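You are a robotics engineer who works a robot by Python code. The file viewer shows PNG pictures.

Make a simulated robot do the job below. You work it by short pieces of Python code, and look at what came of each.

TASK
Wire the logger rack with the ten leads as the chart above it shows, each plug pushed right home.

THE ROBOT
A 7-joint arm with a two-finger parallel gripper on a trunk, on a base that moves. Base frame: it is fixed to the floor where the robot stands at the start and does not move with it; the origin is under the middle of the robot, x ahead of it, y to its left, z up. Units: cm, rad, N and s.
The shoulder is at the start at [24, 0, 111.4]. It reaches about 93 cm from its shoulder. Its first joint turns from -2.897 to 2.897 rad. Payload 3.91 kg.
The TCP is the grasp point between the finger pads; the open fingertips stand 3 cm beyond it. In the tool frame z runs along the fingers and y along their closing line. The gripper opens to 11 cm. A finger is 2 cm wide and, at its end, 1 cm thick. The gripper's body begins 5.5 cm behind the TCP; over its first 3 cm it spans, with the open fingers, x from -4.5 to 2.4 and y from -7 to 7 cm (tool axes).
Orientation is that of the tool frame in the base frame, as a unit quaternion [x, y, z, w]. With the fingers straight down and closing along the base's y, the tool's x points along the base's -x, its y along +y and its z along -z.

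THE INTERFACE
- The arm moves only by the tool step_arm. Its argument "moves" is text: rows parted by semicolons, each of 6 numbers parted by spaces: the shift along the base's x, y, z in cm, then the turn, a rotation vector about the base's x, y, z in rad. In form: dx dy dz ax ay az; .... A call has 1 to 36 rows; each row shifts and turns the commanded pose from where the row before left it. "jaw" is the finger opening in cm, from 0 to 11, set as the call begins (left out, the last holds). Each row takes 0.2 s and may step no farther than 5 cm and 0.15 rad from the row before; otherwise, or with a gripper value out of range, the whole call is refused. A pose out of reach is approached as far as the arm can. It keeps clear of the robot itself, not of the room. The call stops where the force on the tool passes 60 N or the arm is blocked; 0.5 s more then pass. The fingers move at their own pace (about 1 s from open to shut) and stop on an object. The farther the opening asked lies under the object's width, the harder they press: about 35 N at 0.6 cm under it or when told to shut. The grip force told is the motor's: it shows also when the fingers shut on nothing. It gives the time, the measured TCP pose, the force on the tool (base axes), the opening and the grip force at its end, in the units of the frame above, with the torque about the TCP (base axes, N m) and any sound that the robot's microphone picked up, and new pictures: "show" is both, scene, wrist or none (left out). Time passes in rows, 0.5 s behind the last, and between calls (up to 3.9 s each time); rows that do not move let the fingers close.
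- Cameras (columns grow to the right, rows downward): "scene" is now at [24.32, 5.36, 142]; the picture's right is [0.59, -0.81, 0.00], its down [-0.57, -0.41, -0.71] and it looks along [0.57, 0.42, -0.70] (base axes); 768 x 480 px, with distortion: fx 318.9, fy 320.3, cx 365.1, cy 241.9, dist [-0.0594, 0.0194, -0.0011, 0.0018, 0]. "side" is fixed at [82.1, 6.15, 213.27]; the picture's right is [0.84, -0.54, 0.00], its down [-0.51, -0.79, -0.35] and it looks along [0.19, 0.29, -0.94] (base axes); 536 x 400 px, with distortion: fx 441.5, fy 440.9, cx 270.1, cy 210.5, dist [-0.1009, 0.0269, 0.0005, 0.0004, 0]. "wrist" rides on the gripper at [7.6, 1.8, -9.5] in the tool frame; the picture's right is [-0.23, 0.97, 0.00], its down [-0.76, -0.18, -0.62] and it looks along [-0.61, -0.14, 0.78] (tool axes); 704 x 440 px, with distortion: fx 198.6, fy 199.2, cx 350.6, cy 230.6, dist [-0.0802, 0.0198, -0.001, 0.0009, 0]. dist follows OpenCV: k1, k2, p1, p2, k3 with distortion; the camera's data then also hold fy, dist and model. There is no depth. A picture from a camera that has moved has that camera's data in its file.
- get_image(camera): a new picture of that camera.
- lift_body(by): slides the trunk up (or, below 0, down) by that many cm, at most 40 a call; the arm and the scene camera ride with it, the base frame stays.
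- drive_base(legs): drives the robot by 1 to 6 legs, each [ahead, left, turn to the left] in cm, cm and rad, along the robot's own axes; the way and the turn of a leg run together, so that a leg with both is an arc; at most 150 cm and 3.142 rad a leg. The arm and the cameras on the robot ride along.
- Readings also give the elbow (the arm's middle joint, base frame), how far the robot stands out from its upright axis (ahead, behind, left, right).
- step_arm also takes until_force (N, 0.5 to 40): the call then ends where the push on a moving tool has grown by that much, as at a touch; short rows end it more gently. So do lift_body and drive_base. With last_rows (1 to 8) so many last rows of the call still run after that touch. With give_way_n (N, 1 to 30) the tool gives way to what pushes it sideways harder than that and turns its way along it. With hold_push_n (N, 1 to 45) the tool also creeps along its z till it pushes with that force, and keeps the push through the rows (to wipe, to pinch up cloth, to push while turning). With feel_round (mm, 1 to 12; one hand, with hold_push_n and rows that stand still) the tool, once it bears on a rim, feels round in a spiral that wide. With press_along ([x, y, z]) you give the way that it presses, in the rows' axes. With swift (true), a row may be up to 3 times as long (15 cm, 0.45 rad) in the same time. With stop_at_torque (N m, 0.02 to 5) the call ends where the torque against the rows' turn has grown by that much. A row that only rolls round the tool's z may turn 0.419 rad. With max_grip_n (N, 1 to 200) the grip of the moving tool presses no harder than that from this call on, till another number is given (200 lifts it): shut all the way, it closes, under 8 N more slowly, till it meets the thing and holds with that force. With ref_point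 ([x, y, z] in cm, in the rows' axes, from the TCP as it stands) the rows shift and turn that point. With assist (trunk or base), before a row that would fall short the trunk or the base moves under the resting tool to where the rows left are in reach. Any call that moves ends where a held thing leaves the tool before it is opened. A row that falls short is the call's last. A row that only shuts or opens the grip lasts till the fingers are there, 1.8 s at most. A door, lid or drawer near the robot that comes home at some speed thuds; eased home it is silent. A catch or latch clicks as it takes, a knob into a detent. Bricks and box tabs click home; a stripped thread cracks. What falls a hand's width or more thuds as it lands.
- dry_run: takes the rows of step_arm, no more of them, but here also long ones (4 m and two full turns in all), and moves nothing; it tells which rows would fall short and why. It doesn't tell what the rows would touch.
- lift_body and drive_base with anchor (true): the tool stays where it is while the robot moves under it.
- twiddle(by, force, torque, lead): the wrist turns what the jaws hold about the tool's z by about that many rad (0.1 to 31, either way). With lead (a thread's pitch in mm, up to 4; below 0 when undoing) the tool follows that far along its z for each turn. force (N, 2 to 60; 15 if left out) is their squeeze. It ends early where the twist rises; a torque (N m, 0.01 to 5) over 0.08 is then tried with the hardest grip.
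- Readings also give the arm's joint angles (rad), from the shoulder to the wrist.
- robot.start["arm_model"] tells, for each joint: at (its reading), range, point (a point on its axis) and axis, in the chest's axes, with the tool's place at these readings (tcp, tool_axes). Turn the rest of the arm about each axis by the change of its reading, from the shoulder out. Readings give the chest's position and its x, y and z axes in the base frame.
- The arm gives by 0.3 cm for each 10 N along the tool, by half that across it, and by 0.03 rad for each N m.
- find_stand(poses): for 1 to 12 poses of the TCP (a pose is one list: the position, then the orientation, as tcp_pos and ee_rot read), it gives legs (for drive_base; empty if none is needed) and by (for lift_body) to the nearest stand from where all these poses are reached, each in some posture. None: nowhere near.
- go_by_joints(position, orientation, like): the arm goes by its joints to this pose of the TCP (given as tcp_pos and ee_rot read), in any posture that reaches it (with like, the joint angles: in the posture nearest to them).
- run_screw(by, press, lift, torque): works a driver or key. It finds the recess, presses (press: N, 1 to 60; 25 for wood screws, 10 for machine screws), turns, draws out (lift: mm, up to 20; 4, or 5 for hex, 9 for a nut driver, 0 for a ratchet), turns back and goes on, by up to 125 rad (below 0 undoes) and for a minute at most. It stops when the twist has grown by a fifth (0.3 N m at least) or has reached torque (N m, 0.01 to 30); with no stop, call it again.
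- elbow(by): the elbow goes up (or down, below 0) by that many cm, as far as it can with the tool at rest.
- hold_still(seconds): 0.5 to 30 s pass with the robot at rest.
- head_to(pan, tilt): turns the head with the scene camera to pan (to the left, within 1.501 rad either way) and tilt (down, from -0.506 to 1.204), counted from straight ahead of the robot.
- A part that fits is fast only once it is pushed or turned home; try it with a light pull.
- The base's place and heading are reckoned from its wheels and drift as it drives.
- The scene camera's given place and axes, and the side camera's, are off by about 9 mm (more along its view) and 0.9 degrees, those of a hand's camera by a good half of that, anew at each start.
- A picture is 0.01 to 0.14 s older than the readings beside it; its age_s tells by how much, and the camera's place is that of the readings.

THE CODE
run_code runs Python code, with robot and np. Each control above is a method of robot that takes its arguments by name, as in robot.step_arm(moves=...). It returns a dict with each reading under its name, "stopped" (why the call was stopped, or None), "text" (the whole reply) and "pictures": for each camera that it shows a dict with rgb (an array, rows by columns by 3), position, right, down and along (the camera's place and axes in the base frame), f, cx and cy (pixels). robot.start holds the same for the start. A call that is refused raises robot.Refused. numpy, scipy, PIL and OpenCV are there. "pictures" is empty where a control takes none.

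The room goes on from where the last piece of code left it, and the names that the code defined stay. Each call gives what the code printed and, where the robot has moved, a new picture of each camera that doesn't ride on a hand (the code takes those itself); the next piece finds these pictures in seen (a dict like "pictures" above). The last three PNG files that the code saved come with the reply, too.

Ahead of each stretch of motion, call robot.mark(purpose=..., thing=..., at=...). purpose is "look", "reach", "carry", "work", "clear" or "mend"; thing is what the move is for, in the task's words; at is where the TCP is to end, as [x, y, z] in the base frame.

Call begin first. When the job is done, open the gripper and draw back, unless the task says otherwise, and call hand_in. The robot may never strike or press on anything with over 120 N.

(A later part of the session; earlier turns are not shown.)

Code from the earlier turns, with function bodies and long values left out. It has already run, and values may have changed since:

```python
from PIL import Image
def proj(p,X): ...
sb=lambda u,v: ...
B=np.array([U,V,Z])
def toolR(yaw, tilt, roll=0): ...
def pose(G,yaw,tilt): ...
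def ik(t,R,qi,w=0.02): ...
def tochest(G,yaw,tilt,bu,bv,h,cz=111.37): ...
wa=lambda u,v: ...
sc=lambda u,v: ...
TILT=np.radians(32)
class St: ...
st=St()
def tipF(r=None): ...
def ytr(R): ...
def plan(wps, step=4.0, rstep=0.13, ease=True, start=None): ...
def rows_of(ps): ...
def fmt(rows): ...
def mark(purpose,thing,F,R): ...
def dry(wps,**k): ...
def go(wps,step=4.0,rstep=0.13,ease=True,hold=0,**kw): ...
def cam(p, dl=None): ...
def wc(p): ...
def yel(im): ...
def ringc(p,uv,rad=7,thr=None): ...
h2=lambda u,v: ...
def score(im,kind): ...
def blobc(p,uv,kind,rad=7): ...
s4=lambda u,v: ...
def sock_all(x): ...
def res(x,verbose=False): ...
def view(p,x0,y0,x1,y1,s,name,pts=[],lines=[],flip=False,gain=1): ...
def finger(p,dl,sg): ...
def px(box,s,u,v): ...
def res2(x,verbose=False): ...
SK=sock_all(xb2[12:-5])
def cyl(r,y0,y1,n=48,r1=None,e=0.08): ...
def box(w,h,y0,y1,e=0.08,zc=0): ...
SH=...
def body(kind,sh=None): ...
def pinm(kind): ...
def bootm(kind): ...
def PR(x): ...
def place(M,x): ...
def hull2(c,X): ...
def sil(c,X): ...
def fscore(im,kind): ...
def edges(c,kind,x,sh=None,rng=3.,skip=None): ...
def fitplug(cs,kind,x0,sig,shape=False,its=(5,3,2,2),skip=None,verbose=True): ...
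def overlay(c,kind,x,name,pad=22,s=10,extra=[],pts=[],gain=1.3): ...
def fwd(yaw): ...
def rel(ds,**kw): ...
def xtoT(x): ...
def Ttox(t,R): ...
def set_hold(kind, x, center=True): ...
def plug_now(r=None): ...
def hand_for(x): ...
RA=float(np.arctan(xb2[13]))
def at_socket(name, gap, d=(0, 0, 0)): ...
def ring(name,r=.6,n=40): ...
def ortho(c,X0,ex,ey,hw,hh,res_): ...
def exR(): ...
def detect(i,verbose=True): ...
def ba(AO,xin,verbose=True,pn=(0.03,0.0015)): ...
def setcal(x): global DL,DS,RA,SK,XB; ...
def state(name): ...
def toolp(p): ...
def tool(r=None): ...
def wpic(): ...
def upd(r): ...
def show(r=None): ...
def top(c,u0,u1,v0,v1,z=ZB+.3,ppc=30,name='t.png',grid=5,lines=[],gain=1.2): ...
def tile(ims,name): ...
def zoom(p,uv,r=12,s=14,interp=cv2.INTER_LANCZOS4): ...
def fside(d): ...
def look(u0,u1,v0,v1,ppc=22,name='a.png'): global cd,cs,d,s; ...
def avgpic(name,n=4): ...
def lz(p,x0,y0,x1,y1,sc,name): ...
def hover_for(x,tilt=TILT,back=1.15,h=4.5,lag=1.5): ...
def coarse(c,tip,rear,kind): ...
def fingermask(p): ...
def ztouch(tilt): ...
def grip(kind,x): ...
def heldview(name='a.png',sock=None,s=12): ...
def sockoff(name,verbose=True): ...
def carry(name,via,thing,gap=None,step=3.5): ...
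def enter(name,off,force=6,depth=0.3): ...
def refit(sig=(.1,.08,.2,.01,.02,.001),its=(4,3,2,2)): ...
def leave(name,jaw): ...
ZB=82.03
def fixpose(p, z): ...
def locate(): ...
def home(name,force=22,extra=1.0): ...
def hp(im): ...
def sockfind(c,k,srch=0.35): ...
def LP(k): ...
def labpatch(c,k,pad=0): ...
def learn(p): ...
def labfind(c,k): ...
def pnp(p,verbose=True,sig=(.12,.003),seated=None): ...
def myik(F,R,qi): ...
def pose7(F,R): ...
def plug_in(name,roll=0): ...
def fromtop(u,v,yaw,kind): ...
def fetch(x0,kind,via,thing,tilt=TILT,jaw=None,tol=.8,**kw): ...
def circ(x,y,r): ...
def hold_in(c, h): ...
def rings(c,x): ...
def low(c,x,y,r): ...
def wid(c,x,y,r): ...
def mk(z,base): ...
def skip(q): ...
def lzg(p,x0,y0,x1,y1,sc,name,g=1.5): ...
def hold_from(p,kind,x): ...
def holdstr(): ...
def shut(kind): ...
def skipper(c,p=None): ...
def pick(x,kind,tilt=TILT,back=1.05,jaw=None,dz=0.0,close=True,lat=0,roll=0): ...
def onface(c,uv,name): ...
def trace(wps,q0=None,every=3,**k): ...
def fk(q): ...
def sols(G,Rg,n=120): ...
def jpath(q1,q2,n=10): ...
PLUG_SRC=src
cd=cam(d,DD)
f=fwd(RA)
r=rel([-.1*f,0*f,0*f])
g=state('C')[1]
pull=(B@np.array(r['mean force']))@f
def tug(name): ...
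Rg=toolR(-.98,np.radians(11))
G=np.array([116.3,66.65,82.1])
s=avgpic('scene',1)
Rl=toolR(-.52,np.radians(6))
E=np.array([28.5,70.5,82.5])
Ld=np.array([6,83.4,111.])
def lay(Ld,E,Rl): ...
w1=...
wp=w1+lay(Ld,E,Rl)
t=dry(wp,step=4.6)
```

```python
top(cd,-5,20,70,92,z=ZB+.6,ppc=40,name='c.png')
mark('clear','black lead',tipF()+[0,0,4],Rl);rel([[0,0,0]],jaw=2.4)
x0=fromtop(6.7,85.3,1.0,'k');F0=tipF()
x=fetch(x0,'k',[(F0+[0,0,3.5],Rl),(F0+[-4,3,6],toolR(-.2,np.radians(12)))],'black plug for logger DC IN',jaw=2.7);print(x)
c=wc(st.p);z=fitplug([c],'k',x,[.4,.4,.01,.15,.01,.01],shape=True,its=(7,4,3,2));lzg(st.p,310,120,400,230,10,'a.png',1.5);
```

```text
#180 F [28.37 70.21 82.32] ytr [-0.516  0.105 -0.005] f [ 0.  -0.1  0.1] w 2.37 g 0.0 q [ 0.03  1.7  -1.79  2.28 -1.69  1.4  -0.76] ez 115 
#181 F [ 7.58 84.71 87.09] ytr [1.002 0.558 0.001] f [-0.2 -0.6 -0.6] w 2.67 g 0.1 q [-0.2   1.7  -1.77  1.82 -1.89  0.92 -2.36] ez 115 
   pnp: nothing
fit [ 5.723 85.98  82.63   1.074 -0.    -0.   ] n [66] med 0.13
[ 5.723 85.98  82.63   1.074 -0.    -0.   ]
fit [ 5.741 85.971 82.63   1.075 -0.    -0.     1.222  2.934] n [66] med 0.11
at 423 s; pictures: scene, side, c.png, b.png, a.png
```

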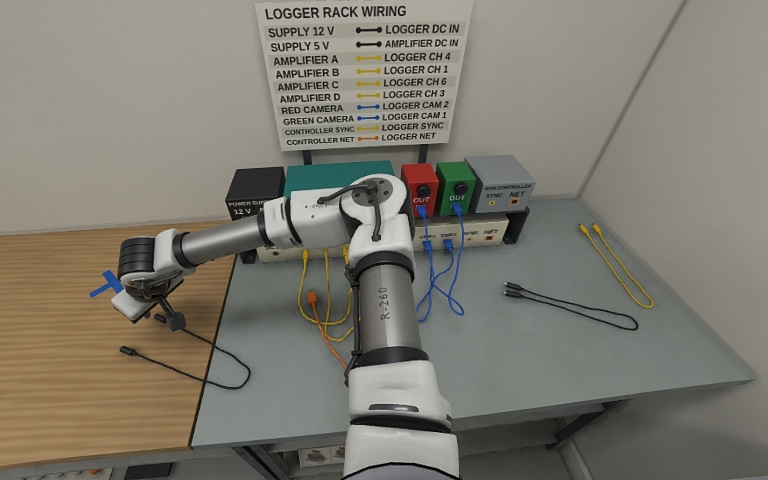

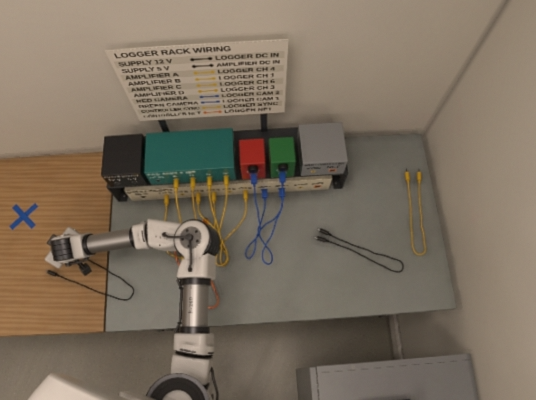

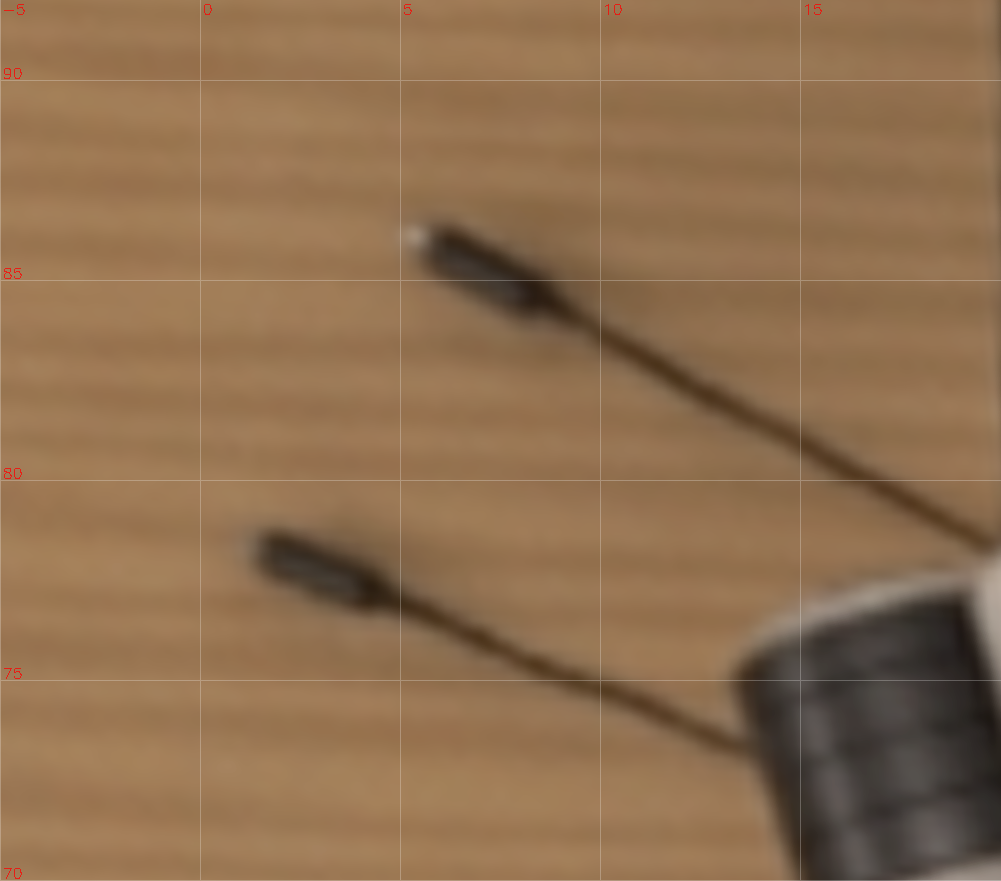

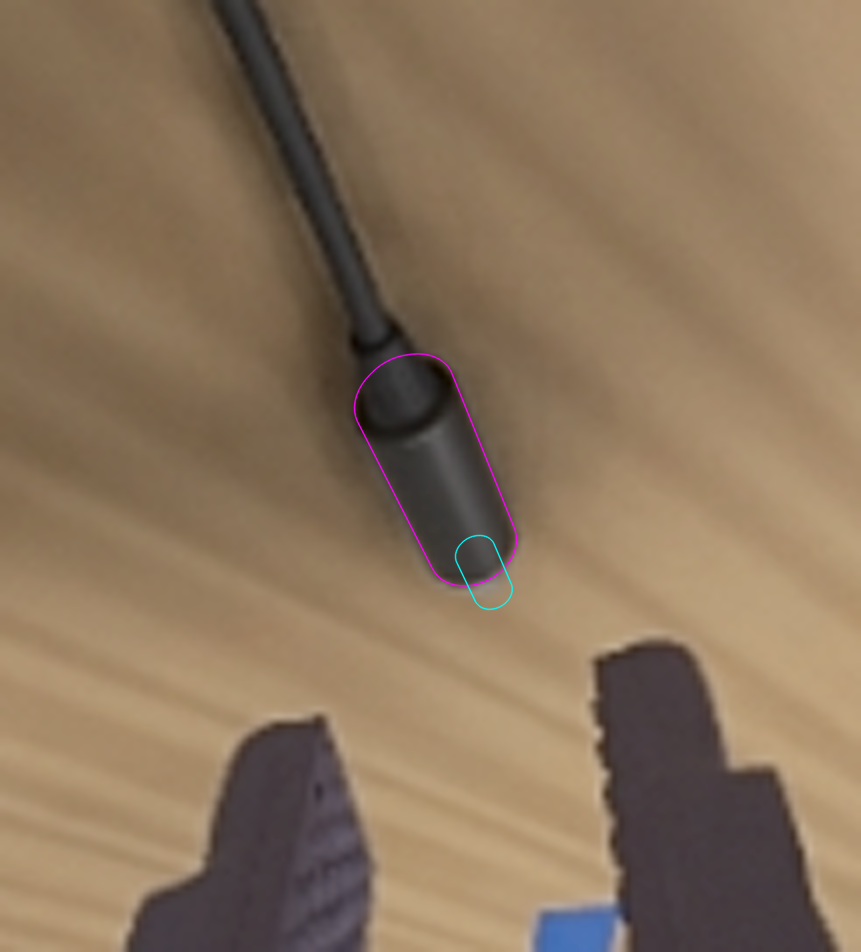

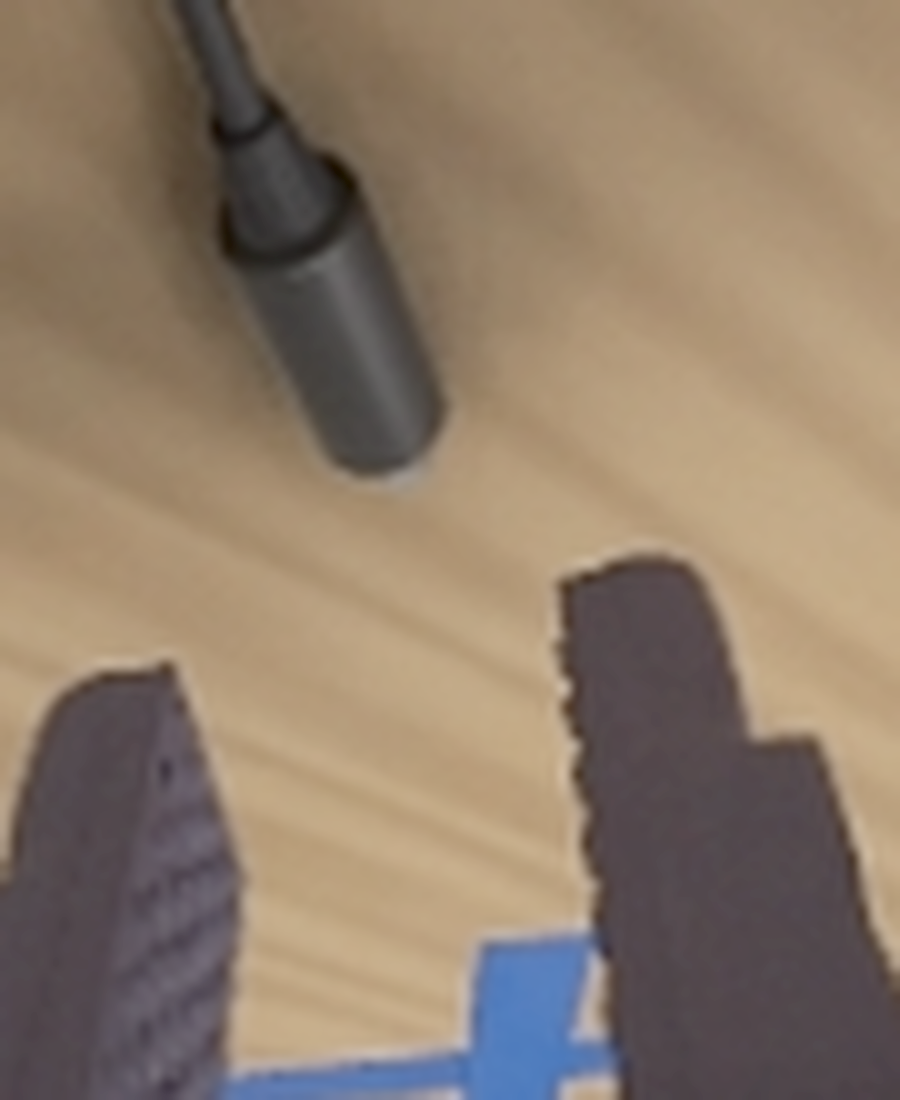

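```python
import inspect
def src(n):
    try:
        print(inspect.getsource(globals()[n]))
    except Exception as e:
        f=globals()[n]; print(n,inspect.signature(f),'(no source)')
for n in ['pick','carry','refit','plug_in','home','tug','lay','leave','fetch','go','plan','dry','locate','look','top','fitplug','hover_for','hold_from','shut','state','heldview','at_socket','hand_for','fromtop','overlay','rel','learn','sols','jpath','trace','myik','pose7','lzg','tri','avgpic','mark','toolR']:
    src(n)
print(PLUG_SRC)
print(SH); print(SK); print(x); print(tipF())
```

```text
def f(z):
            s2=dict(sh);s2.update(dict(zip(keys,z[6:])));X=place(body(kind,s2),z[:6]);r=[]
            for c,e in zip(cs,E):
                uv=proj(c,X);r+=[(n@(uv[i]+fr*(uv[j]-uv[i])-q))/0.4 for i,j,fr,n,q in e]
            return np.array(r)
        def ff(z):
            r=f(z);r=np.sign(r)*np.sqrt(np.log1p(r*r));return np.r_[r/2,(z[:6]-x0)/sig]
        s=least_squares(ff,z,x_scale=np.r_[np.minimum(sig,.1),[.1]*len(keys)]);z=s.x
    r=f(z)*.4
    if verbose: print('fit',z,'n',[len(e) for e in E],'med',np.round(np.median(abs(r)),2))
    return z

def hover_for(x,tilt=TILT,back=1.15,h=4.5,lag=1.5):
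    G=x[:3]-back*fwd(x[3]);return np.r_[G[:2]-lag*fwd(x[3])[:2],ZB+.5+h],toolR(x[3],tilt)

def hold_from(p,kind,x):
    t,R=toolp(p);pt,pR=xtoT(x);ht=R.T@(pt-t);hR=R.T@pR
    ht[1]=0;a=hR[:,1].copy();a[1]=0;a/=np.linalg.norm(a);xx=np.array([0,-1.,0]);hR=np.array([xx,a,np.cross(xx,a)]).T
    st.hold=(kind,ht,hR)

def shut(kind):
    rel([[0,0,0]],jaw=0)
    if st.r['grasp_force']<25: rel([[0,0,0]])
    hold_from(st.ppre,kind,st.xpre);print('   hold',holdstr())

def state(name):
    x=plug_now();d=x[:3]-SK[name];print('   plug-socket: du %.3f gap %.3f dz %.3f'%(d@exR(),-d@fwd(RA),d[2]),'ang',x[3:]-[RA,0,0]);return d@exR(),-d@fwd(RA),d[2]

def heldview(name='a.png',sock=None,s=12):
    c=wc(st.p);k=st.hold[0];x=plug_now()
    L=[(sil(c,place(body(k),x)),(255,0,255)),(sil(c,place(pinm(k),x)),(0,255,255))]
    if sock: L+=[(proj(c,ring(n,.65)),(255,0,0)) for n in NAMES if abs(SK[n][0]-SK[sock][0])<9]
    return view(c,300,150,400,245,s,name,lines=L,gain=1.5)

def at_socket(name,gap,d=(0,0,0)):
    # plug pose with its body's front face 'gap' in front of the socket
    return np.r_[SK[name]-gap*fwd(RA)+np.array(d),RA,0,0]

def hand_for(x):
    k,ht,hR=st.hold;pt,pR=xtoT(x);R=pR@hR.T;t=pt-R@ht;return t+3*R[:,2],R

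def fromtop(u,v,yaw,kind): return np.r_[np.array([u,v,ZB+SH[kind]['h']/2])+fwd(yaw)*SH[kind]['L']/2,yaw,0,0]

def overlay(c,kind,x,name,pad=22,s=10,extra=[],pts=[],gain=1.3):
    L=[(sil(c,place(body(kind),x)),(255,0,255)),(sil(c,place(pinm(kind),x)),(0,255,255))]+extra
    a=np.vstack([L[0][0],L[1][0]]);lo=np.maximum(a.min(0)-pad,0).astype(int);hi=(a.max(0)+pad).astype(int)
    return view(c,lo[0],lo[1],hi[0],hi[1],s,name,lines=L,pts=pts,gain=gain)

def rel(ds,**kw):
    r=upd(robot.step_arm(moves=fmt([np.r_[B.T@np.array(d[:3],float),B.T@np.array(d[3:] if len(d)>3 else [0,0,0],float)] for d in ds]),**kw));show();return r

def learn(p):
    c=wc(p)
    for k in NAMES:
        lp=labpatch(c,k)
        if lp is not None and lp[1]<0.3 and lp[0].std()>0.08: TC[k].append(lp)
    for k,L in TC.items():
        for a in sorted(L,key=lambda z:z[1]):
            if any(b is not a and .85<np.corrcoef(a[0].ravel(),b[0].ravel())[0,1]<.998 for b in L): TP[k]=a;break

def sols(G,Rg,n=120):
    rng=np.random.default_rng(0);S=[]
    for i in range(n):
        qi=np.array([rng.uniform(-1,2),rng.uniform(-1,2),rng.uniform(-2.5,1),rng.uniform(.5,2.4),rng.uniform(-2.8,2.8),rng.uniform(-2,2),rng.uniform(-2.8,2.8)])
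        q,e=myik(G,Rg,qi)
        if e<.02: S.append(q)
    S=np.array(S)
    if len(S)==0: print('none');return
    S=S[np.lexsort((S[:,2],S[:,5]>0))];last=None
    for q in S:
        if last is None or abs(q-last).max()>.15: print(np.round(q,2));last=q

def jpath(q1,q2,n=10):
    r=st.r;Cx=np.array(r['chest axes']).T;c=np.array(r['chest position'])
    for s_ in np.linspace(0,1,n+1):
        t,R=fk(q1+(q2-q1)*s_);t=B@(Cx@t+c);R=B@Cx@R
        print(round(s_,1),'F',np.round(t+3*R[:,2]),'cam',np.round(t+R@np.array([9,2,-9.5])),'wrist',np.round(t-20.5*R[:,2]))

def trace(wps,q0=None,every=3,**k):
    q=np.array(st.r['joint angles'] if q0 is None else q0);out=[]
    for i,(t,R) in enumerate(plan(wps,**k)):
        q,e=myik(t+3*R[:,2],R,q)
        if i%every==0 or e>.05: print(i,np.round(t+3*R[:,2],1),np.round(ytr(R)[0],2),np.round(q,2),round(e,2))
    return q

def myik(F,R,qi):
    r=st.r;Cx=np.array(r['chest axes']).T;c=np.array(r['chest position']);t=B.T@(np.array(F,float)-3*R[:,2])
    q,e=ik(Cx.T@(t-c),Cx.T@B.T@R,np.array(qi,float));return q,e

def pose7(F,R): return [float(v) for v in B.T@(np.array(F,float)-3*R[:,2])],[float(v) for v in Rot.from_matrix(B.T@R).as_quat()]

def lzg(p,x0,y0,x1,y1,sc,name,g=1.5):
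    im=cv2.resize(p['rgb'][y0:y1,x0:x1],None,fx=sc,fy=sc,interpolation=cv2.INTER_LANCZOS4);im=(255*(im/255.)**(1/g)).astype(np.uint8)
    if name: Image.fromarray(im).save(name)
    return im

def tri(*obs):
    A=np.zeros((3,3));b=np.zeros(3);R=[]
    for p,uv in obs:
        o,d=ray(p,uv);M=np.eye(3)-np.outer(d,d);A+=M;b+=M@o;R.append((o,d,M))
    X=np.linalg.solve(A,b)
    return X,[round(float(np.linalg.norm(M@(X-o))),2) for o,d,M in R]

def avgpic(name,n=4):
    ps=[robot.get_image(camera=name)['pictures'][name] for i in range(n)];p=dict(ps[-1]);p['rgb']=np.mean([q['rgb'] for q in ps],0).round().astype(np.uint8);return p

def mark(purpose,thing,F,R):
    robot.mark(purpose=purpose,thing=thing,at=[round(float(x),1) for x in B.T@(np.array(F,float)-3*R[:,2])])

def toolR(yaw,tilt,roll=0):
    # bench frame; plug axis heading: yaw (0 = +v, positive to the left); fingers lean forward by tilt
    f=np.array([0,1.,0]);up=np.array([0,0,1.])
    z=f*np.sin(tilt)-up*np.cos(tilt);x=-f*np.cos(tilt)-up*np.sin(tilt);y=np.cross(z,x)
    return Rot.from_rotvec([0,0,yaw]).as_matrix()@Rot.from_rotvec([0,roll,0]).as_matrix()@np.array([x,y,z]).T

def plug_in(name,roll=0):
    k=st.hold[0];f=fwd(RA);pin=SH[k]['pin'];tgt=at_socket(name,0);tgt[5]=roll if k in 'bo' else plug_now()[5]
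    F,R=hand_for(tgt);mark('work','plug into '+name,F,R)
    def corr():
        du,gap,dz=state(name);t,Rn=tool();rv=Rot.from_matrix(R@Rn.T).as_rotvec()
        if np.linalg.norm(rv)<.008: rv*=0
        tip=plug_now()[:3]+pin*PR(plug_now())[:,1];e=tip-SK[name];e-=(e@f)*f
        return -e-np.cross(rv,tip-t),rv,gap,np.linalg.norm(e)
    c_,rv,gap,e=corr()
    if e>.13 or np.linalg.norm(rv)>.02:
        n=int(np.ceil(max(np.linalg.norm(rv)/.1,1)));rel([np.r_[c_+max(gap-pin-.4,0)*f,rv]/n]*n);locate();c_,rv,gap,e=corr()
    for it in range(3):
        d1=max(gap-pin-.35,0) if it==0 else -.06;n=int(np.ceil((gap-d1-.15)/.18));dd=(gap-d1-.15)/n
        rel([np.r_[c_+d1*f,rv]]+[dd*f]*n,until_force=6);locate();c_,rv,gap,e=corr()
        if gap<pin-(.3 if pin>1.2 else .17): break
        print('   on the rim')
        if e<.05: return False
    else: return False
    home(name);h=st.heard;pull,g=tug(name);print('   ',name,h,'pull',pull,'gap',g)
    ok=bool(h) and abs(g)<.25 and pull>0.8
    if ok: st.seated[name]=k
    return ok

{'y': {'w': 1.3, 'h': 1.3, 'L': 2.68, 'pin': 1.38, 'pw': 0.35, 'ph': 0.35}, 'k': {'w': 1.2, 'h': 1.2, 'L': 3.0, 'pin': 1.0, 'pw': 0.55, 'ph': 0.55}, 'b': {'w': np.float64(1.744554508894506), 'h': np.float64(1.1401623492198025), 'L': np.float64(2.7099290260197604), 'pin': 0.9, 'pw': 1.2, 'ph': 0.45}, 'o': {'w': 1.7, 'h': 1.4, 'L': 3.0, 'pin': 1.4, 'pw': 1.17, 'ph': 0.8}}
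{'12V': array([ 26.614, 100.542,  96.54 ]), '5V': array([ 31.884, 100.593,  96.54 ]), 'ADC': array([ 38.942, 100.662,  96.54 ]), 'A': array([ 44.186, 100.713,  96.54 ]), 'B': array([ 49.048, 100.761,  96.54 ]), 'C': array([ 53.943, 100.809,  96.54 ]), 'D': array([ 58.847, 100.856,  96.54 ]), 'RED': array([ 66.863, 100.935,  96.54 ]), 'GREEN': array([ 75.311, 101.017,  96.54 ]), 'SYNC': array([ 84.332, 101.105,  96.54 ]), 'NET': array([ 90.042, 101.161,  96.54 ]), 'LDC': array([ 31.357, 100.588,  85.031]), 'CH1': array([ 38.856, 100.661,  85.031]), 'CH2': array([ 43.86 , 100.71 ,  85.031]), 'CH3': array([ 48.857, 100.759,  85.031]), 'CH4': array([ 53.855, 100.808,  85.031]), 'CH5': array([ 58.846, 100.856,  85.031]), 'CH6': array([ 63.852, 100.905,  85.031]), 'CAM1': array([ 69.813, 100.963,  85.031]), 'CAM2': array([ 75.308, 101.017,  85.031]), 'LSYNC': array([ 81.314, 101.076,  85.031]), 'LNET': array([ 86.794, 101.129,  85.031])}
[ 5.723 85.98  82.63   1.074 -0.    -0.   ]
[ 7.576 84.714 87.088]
at 423 s; pictures: none, as the robot has not moved
```

```python
look(-10,130,50,108,9,'a.png')
overlay(wc(st.p),'k',x,'b.png',pad=40,s=7)
print(st.r['joint angles'])
```

```text
[-0.202, 1.695, -1.772, 1.822, -1.892, 0.915, -2.356]
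at 423 s; pictures: a.png, b.png
```

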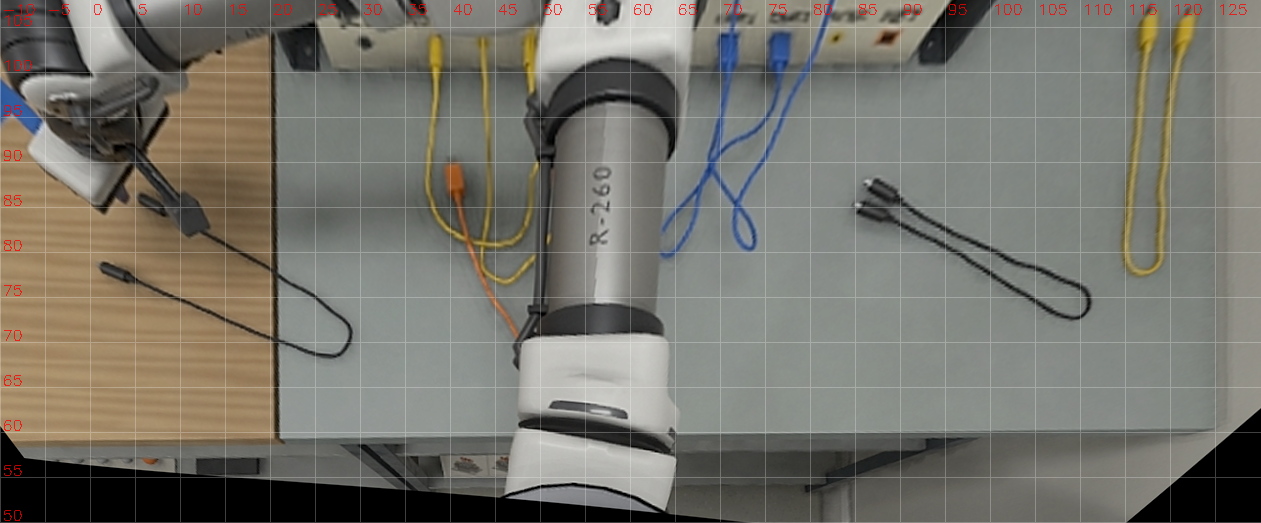

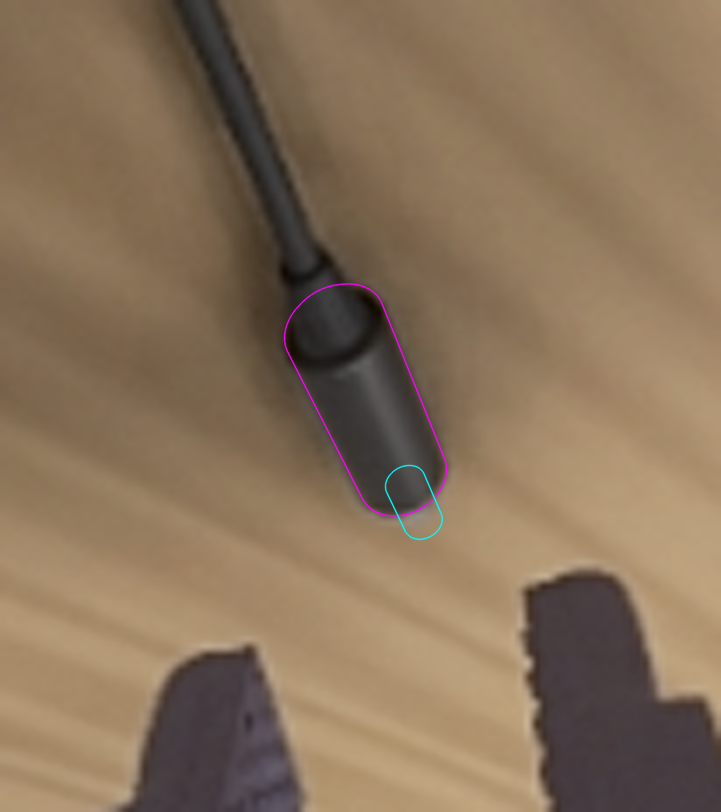

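```python
pick(x,'k')
overlay(wc(st.ppre),'k',st.xpre,'a.png',pad=30,s=8)
st.p=avgpic('wrist')
heldview('b.png')
print(holdstr(),tipF())
```

```text
#182 F [ 6.89 85.3  82.47] ytr [1.07  0.563 0.002] f [-1.8 -0.4  2. ] w 2.62 g 0.0 q [-0.23  1.62 -1.83  1.75 -1.92  0.83 -2.46] ez 112 
fit [ 5.797 85.977 82.569  1.078 -0.    -0.   ] n [52] med 0.15
#183 F [ 6.95 85.32 82.47] ytr [1.07  0.563 0.   ] f [0.5 0.3 2.7] w 1.14 g 35.6 q [-0.23  1.62 -1.83  1.75 -1.93  0.83 -2.45] ez 112 
   hold [0.   1.29 0.1 ]
[0.   1.29 0.1 ] [ 6.945 85.321 82.472]
at 426 s; pictures: scene, side, a.png, b.png
```

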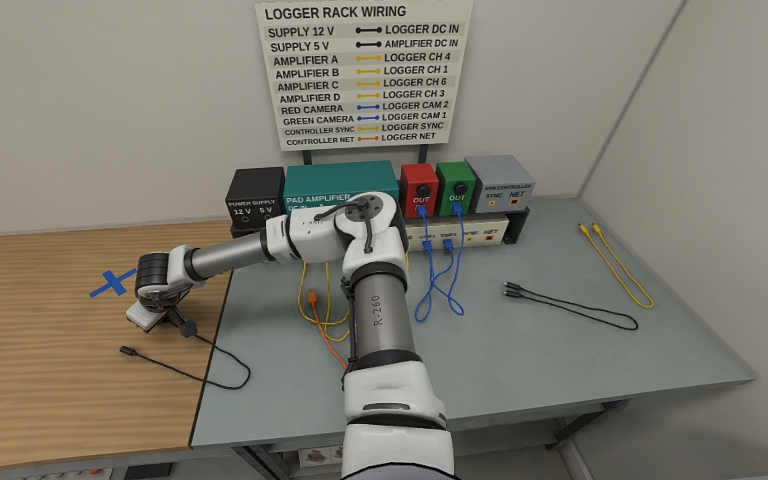

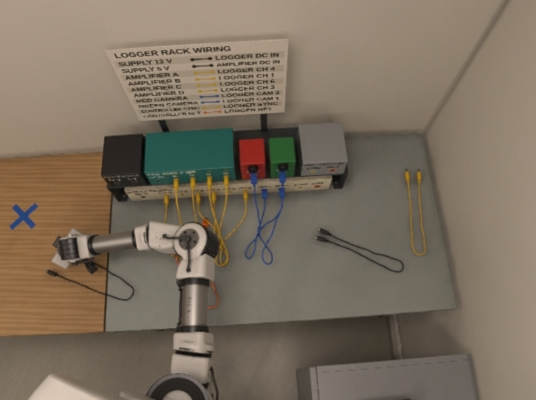

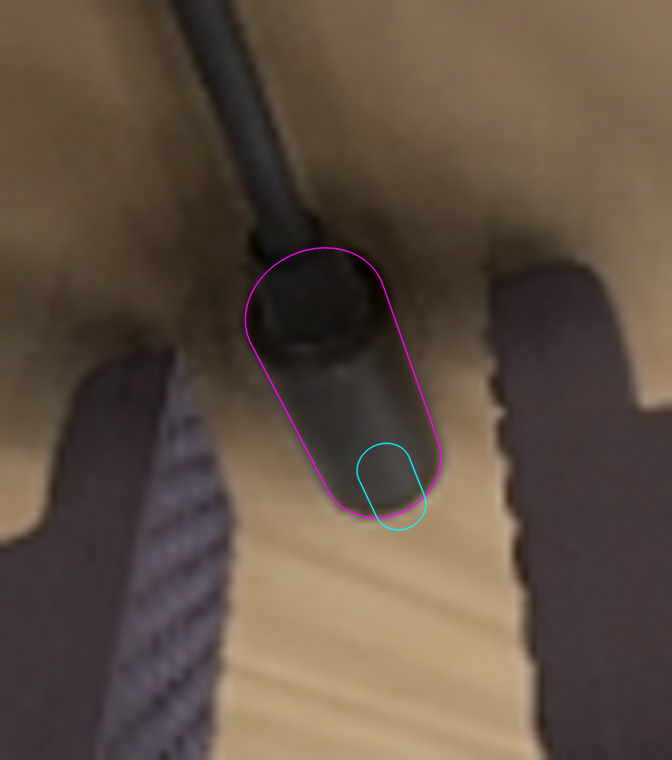

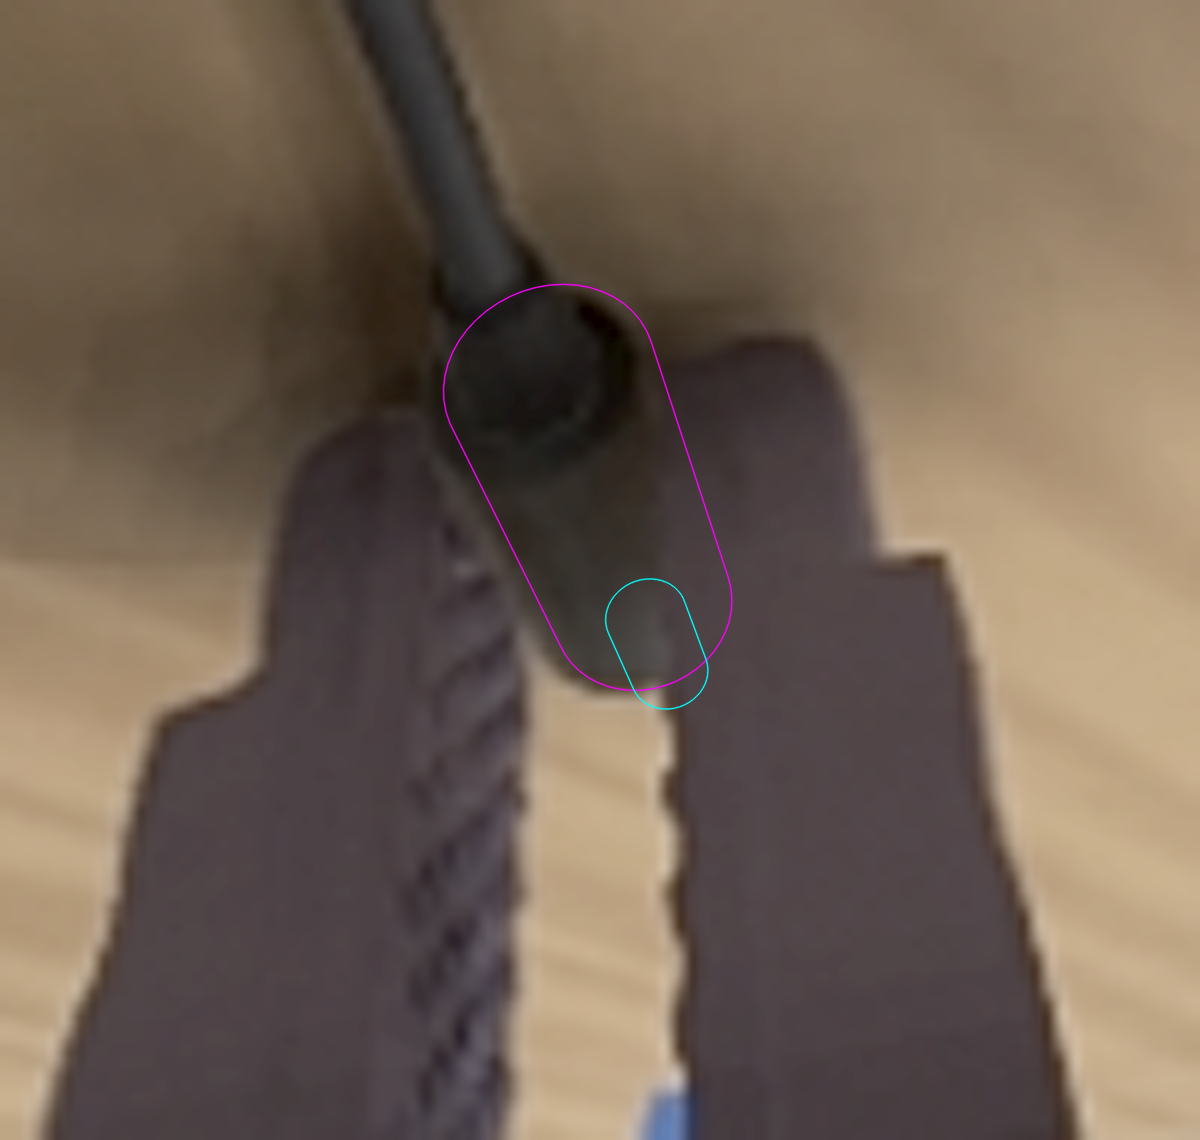

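```python
k,ht,hR=st.hold;c=wc(st.p)
a0=proj(c,plug_now()[None,:3]);ht2=ht.copy();ht2[1]=-.1;st.hold=(k,ht2,hR);print(proj(c,plug_now()[None,:3])-a0,holdstr())
via=[((9,87.5,86.5),toolR(.95,TILT)),((19,92,87),toolR(.5,TILT)),((28,94.5,86),toolR(.12,TILT))]
print(dry(via+[hand_for(at_socket('LDC',2))]))
carry('LDC',via,'black lead, LOGGER DC IN')
locate();state('LDC');heldview('a.png','LDC')
```

```text
[[-1.219  0.249]] [0.1  1.29 0.1 ]
every row is in reach
#184 F [30.99 97.56 84.71] ytr [ 0.014  0.556 -0.004] f [ 0.6  0.5 -0.6] w 1.14 g 34.9 q [ 0.09  1.72 -1.84  1.84 -2.08  1.18 -1.63] ez 115 
   plug-socket: du -0.300 gap 1.737 dz -0.235 ang [ 0.004 -0.007 -0.004]
   pnp ch1* CH2 ch2* ch3* ch4* ch5* [-0.01 -0.02  0.03] sd [0.04 0.07 0.04] res 0.12
   plug-socket: du -0.307 gap 1.754 dz -0.202 ang [ 0.003 -0.006 -0.005]
at 429 s; pictures: scene, side, a.png
```

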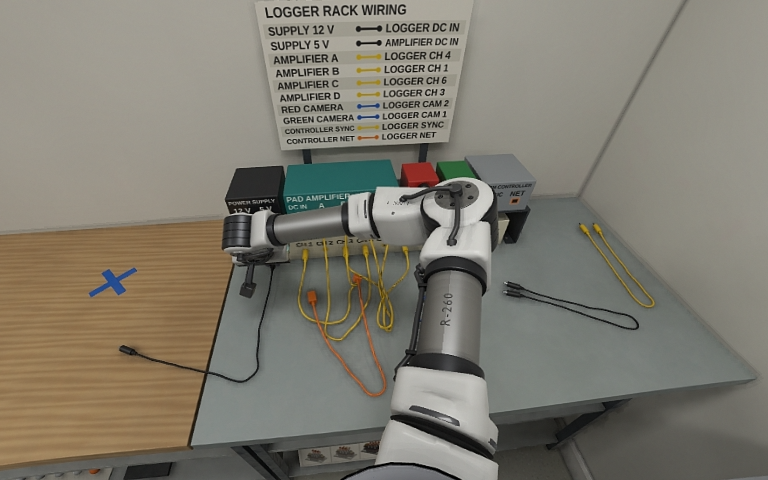

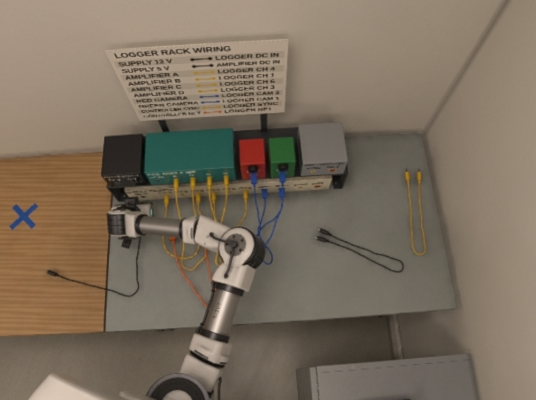

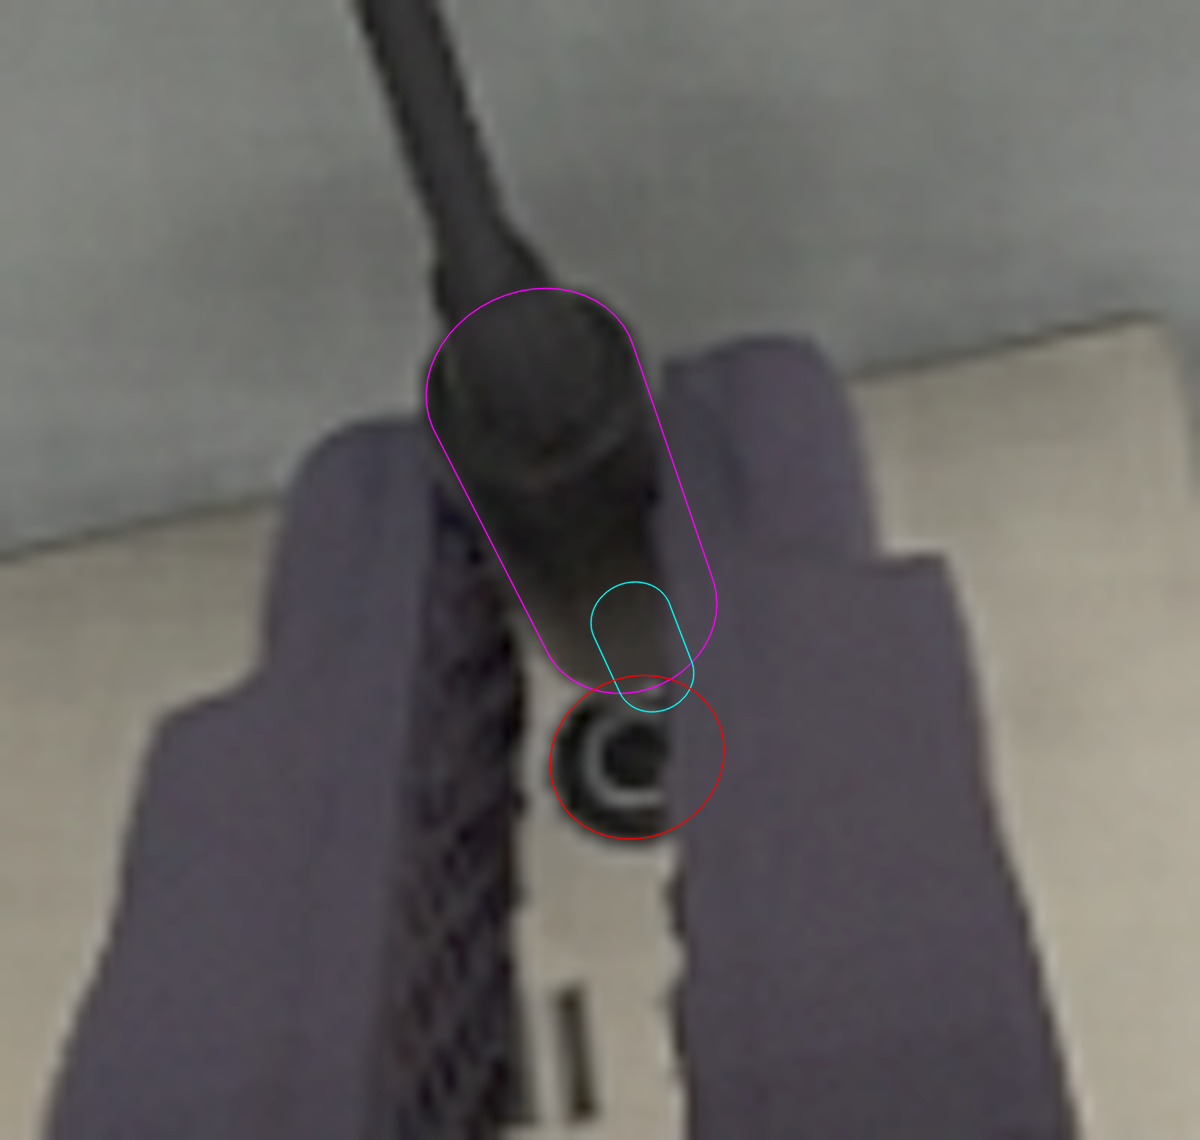

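```python
ok=plug_in('LDC');print(ok)
heldview('a.png','LDC')
```

```text
plug-socket: du -0.307 gap 1.754 dz -0.202 ang [ 0.003 -0.006 -0.005]
#185 F [31.44 98.04 85.06] ytr [ 0.014  0.558 -0.004] f [-0.5  0.7 -1.2] w 1.14 g 35.4 q [ 0.1   1.72 -1.84  1.83 -2.07  1.18 -1.65] ez 115 
   pnp ch1* CH2 ch2* ch3* ch4* CH5 ch5* [-0.04 -0.08 -0.01] sd [0.04 0.07 0.04] res 0.17
   plug-socket: du 0.112 gap 1.341 dz 0.110 ang [ 0.004 -0.004 -0.005]
#186 F [31.25 98.94 84.95] ytr [ 0.01   0.555 -0.006] f [-0.3  0.4 -0.5] w 1.14 g 35.2 q [ 0.08  1.72 -1.84  1.79 -2.06  1.17 -1.67] ez 115 ['stopped in row 8: the force on the tool changed by as much a']
   pnp ch1* CH2 ch2* ch3* ch4* ch5* [-0.01 -0.02 -0.04] sd [0.05 0.07 0.04] res 0.13
   plug-socket: du -0.034 gap 0.377 dz -0.031 ang [-0.    -0.008 -0.005]
   plug-socket: du -0.034 gap 0.377 dz -0.031 ang [-0.    -0.008 -0.005]
#187 F [31.4  99.57 84.84] ytr [ 0.009  0.546 -0.002] f [  4.8 -18.    0.8] w 1.14 g 35.1 q [ 0.08  1.71 -1.84  1.76 -2.05  1.16 -1.69] ez 115 ['heard: snap']
#188 F [31.35 99.61 84.84] ytr [ 0.01   0.564 -0.001] f [ 1.4  2.2 -0.2] w 1.14 g 35.0 q [ 0.08  1.71 -1.84  1.78 -2.07  1.16 -1.67] ez 115 
   pnp ch1* CH2 ch2* ch3* ch4* ch5* [-0.07 -0.03  0.02] sd [0.05 0.07 0.04] res 0.13
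   plug-socket: du 0.012 gap -0.281 dz -0.073 ang [-0.002  0.001 -0.001]
    LDC ['heard: snap'] pull 2.2 gap -0.28
False
at 435 s; pictures: scene, side, a.png
```

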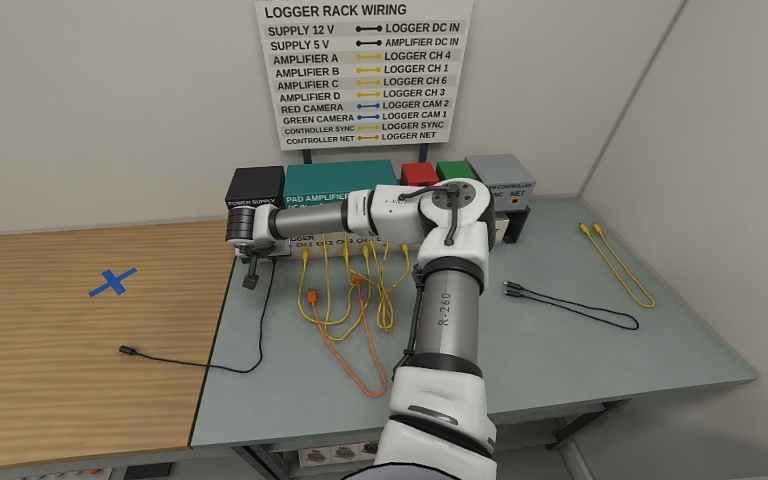

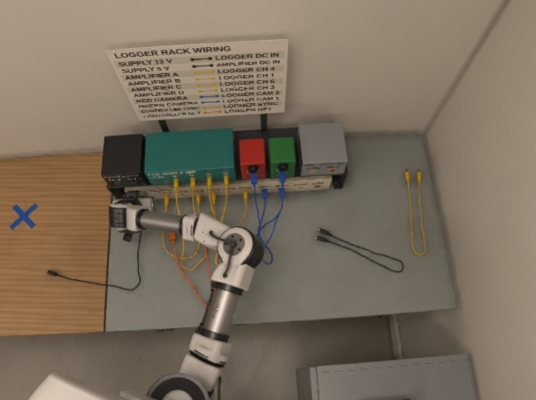

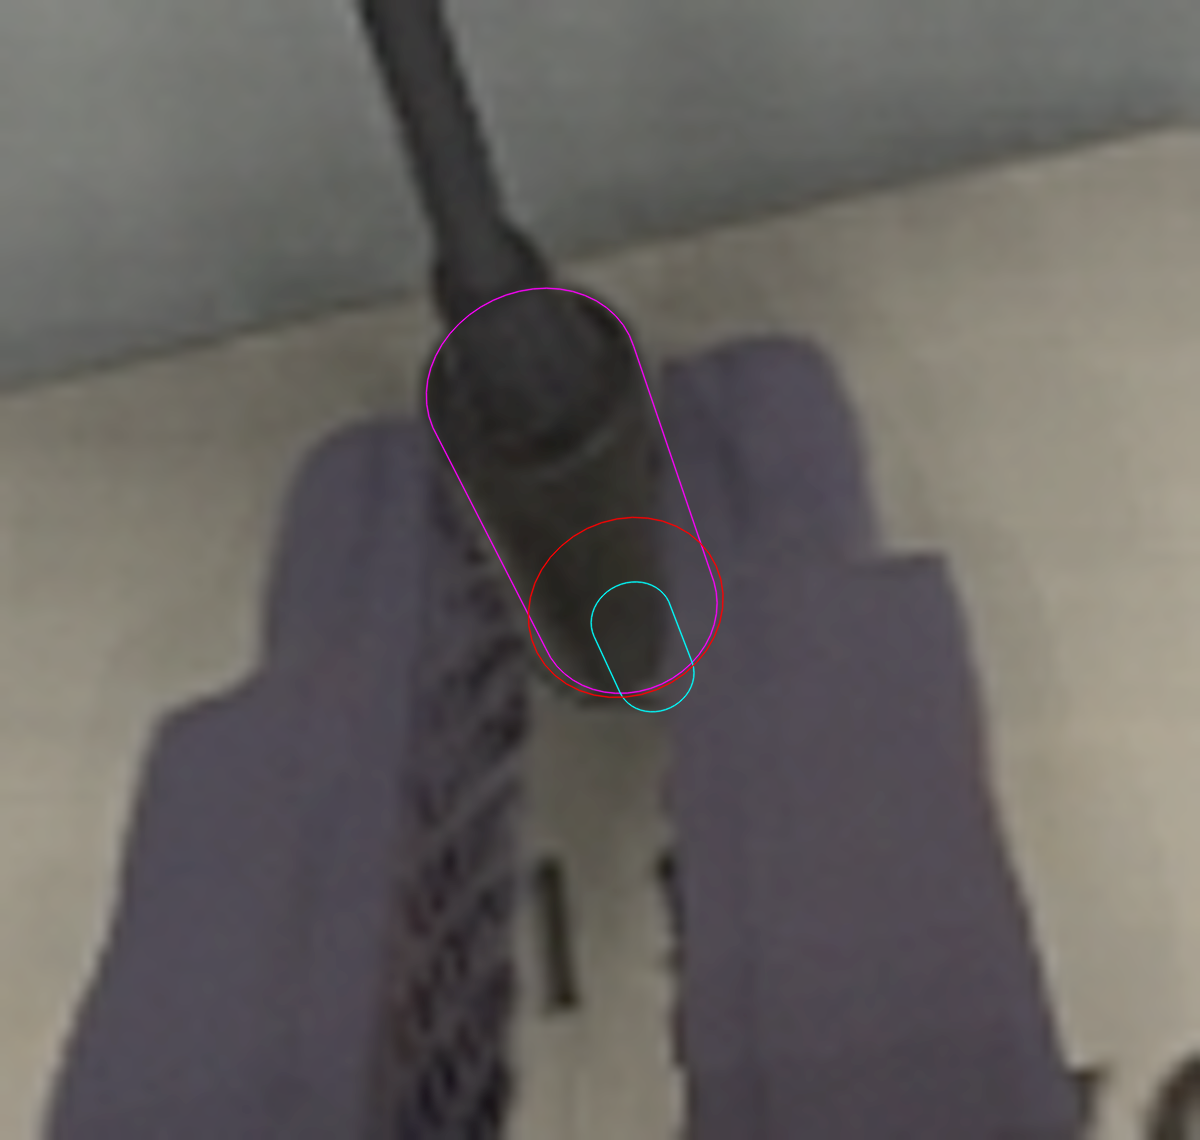

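```python
st.seated['LDC']='k'
look(-6,40,60,104,24,'a.png')
```

```text
at 435 s; pictures: a.png
```

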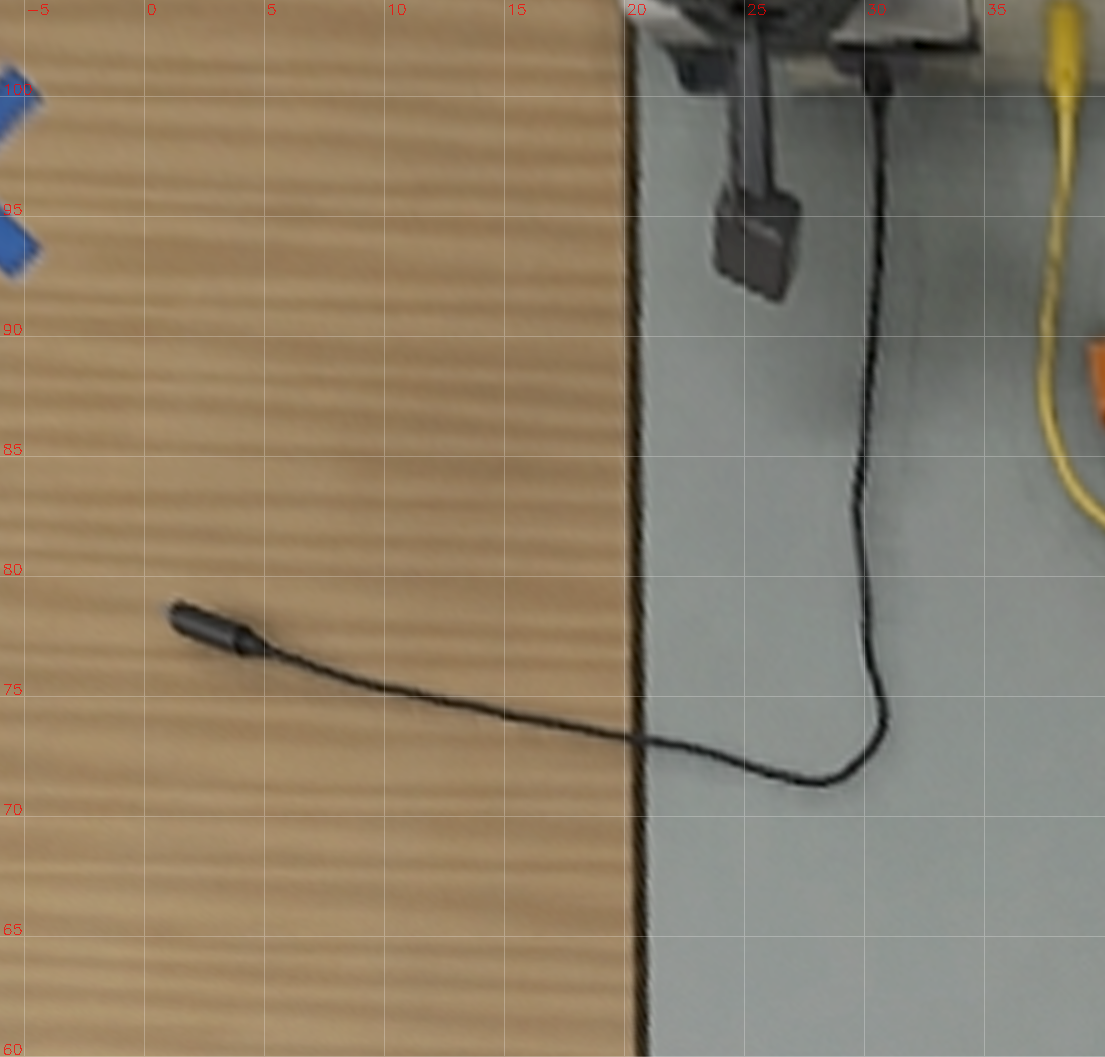

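```python
SH['k']['L']=2.9;SH['k']['pin']=.95
x0=fromtop(2.75,77.8,1.16,'k')
wp=leave('LDC',2.65)+[((20,88,90),toolR(.55,TILT))]
x=fetch(x0,'k',wp,'black lead, free plug for SUPPLY 12 V')
overlay(wc(st.p),'k',x,'a.png',pad=40,s=7)
```

```text
#189 F [31.31 99.44 84.96] ytr [ 0.009  0.564 -0.001] f [ 0.5  1.2 -0.5] w 2.61 g 0.1 q [ 0.08  1.71 -1.84  1.78 -2.07  1.16 -1.67] ez 115 
#190 F [ 3.82 77.37 86.88] ytr [1.165 0.551 0.   ] f [ 0.6 -0.2 -0.6] w 2.61 g 0.0 q [-0.3   1.72 -1.78  1.89 -1.88  0.9  -2.36] ez 115 
   pnp: nothing
fit [ 1.646 78.279 82.63   1.2    0.     0.   ] n [62] med 0.12
at 439 s; pictures: scene, side, b.png, a.png
```

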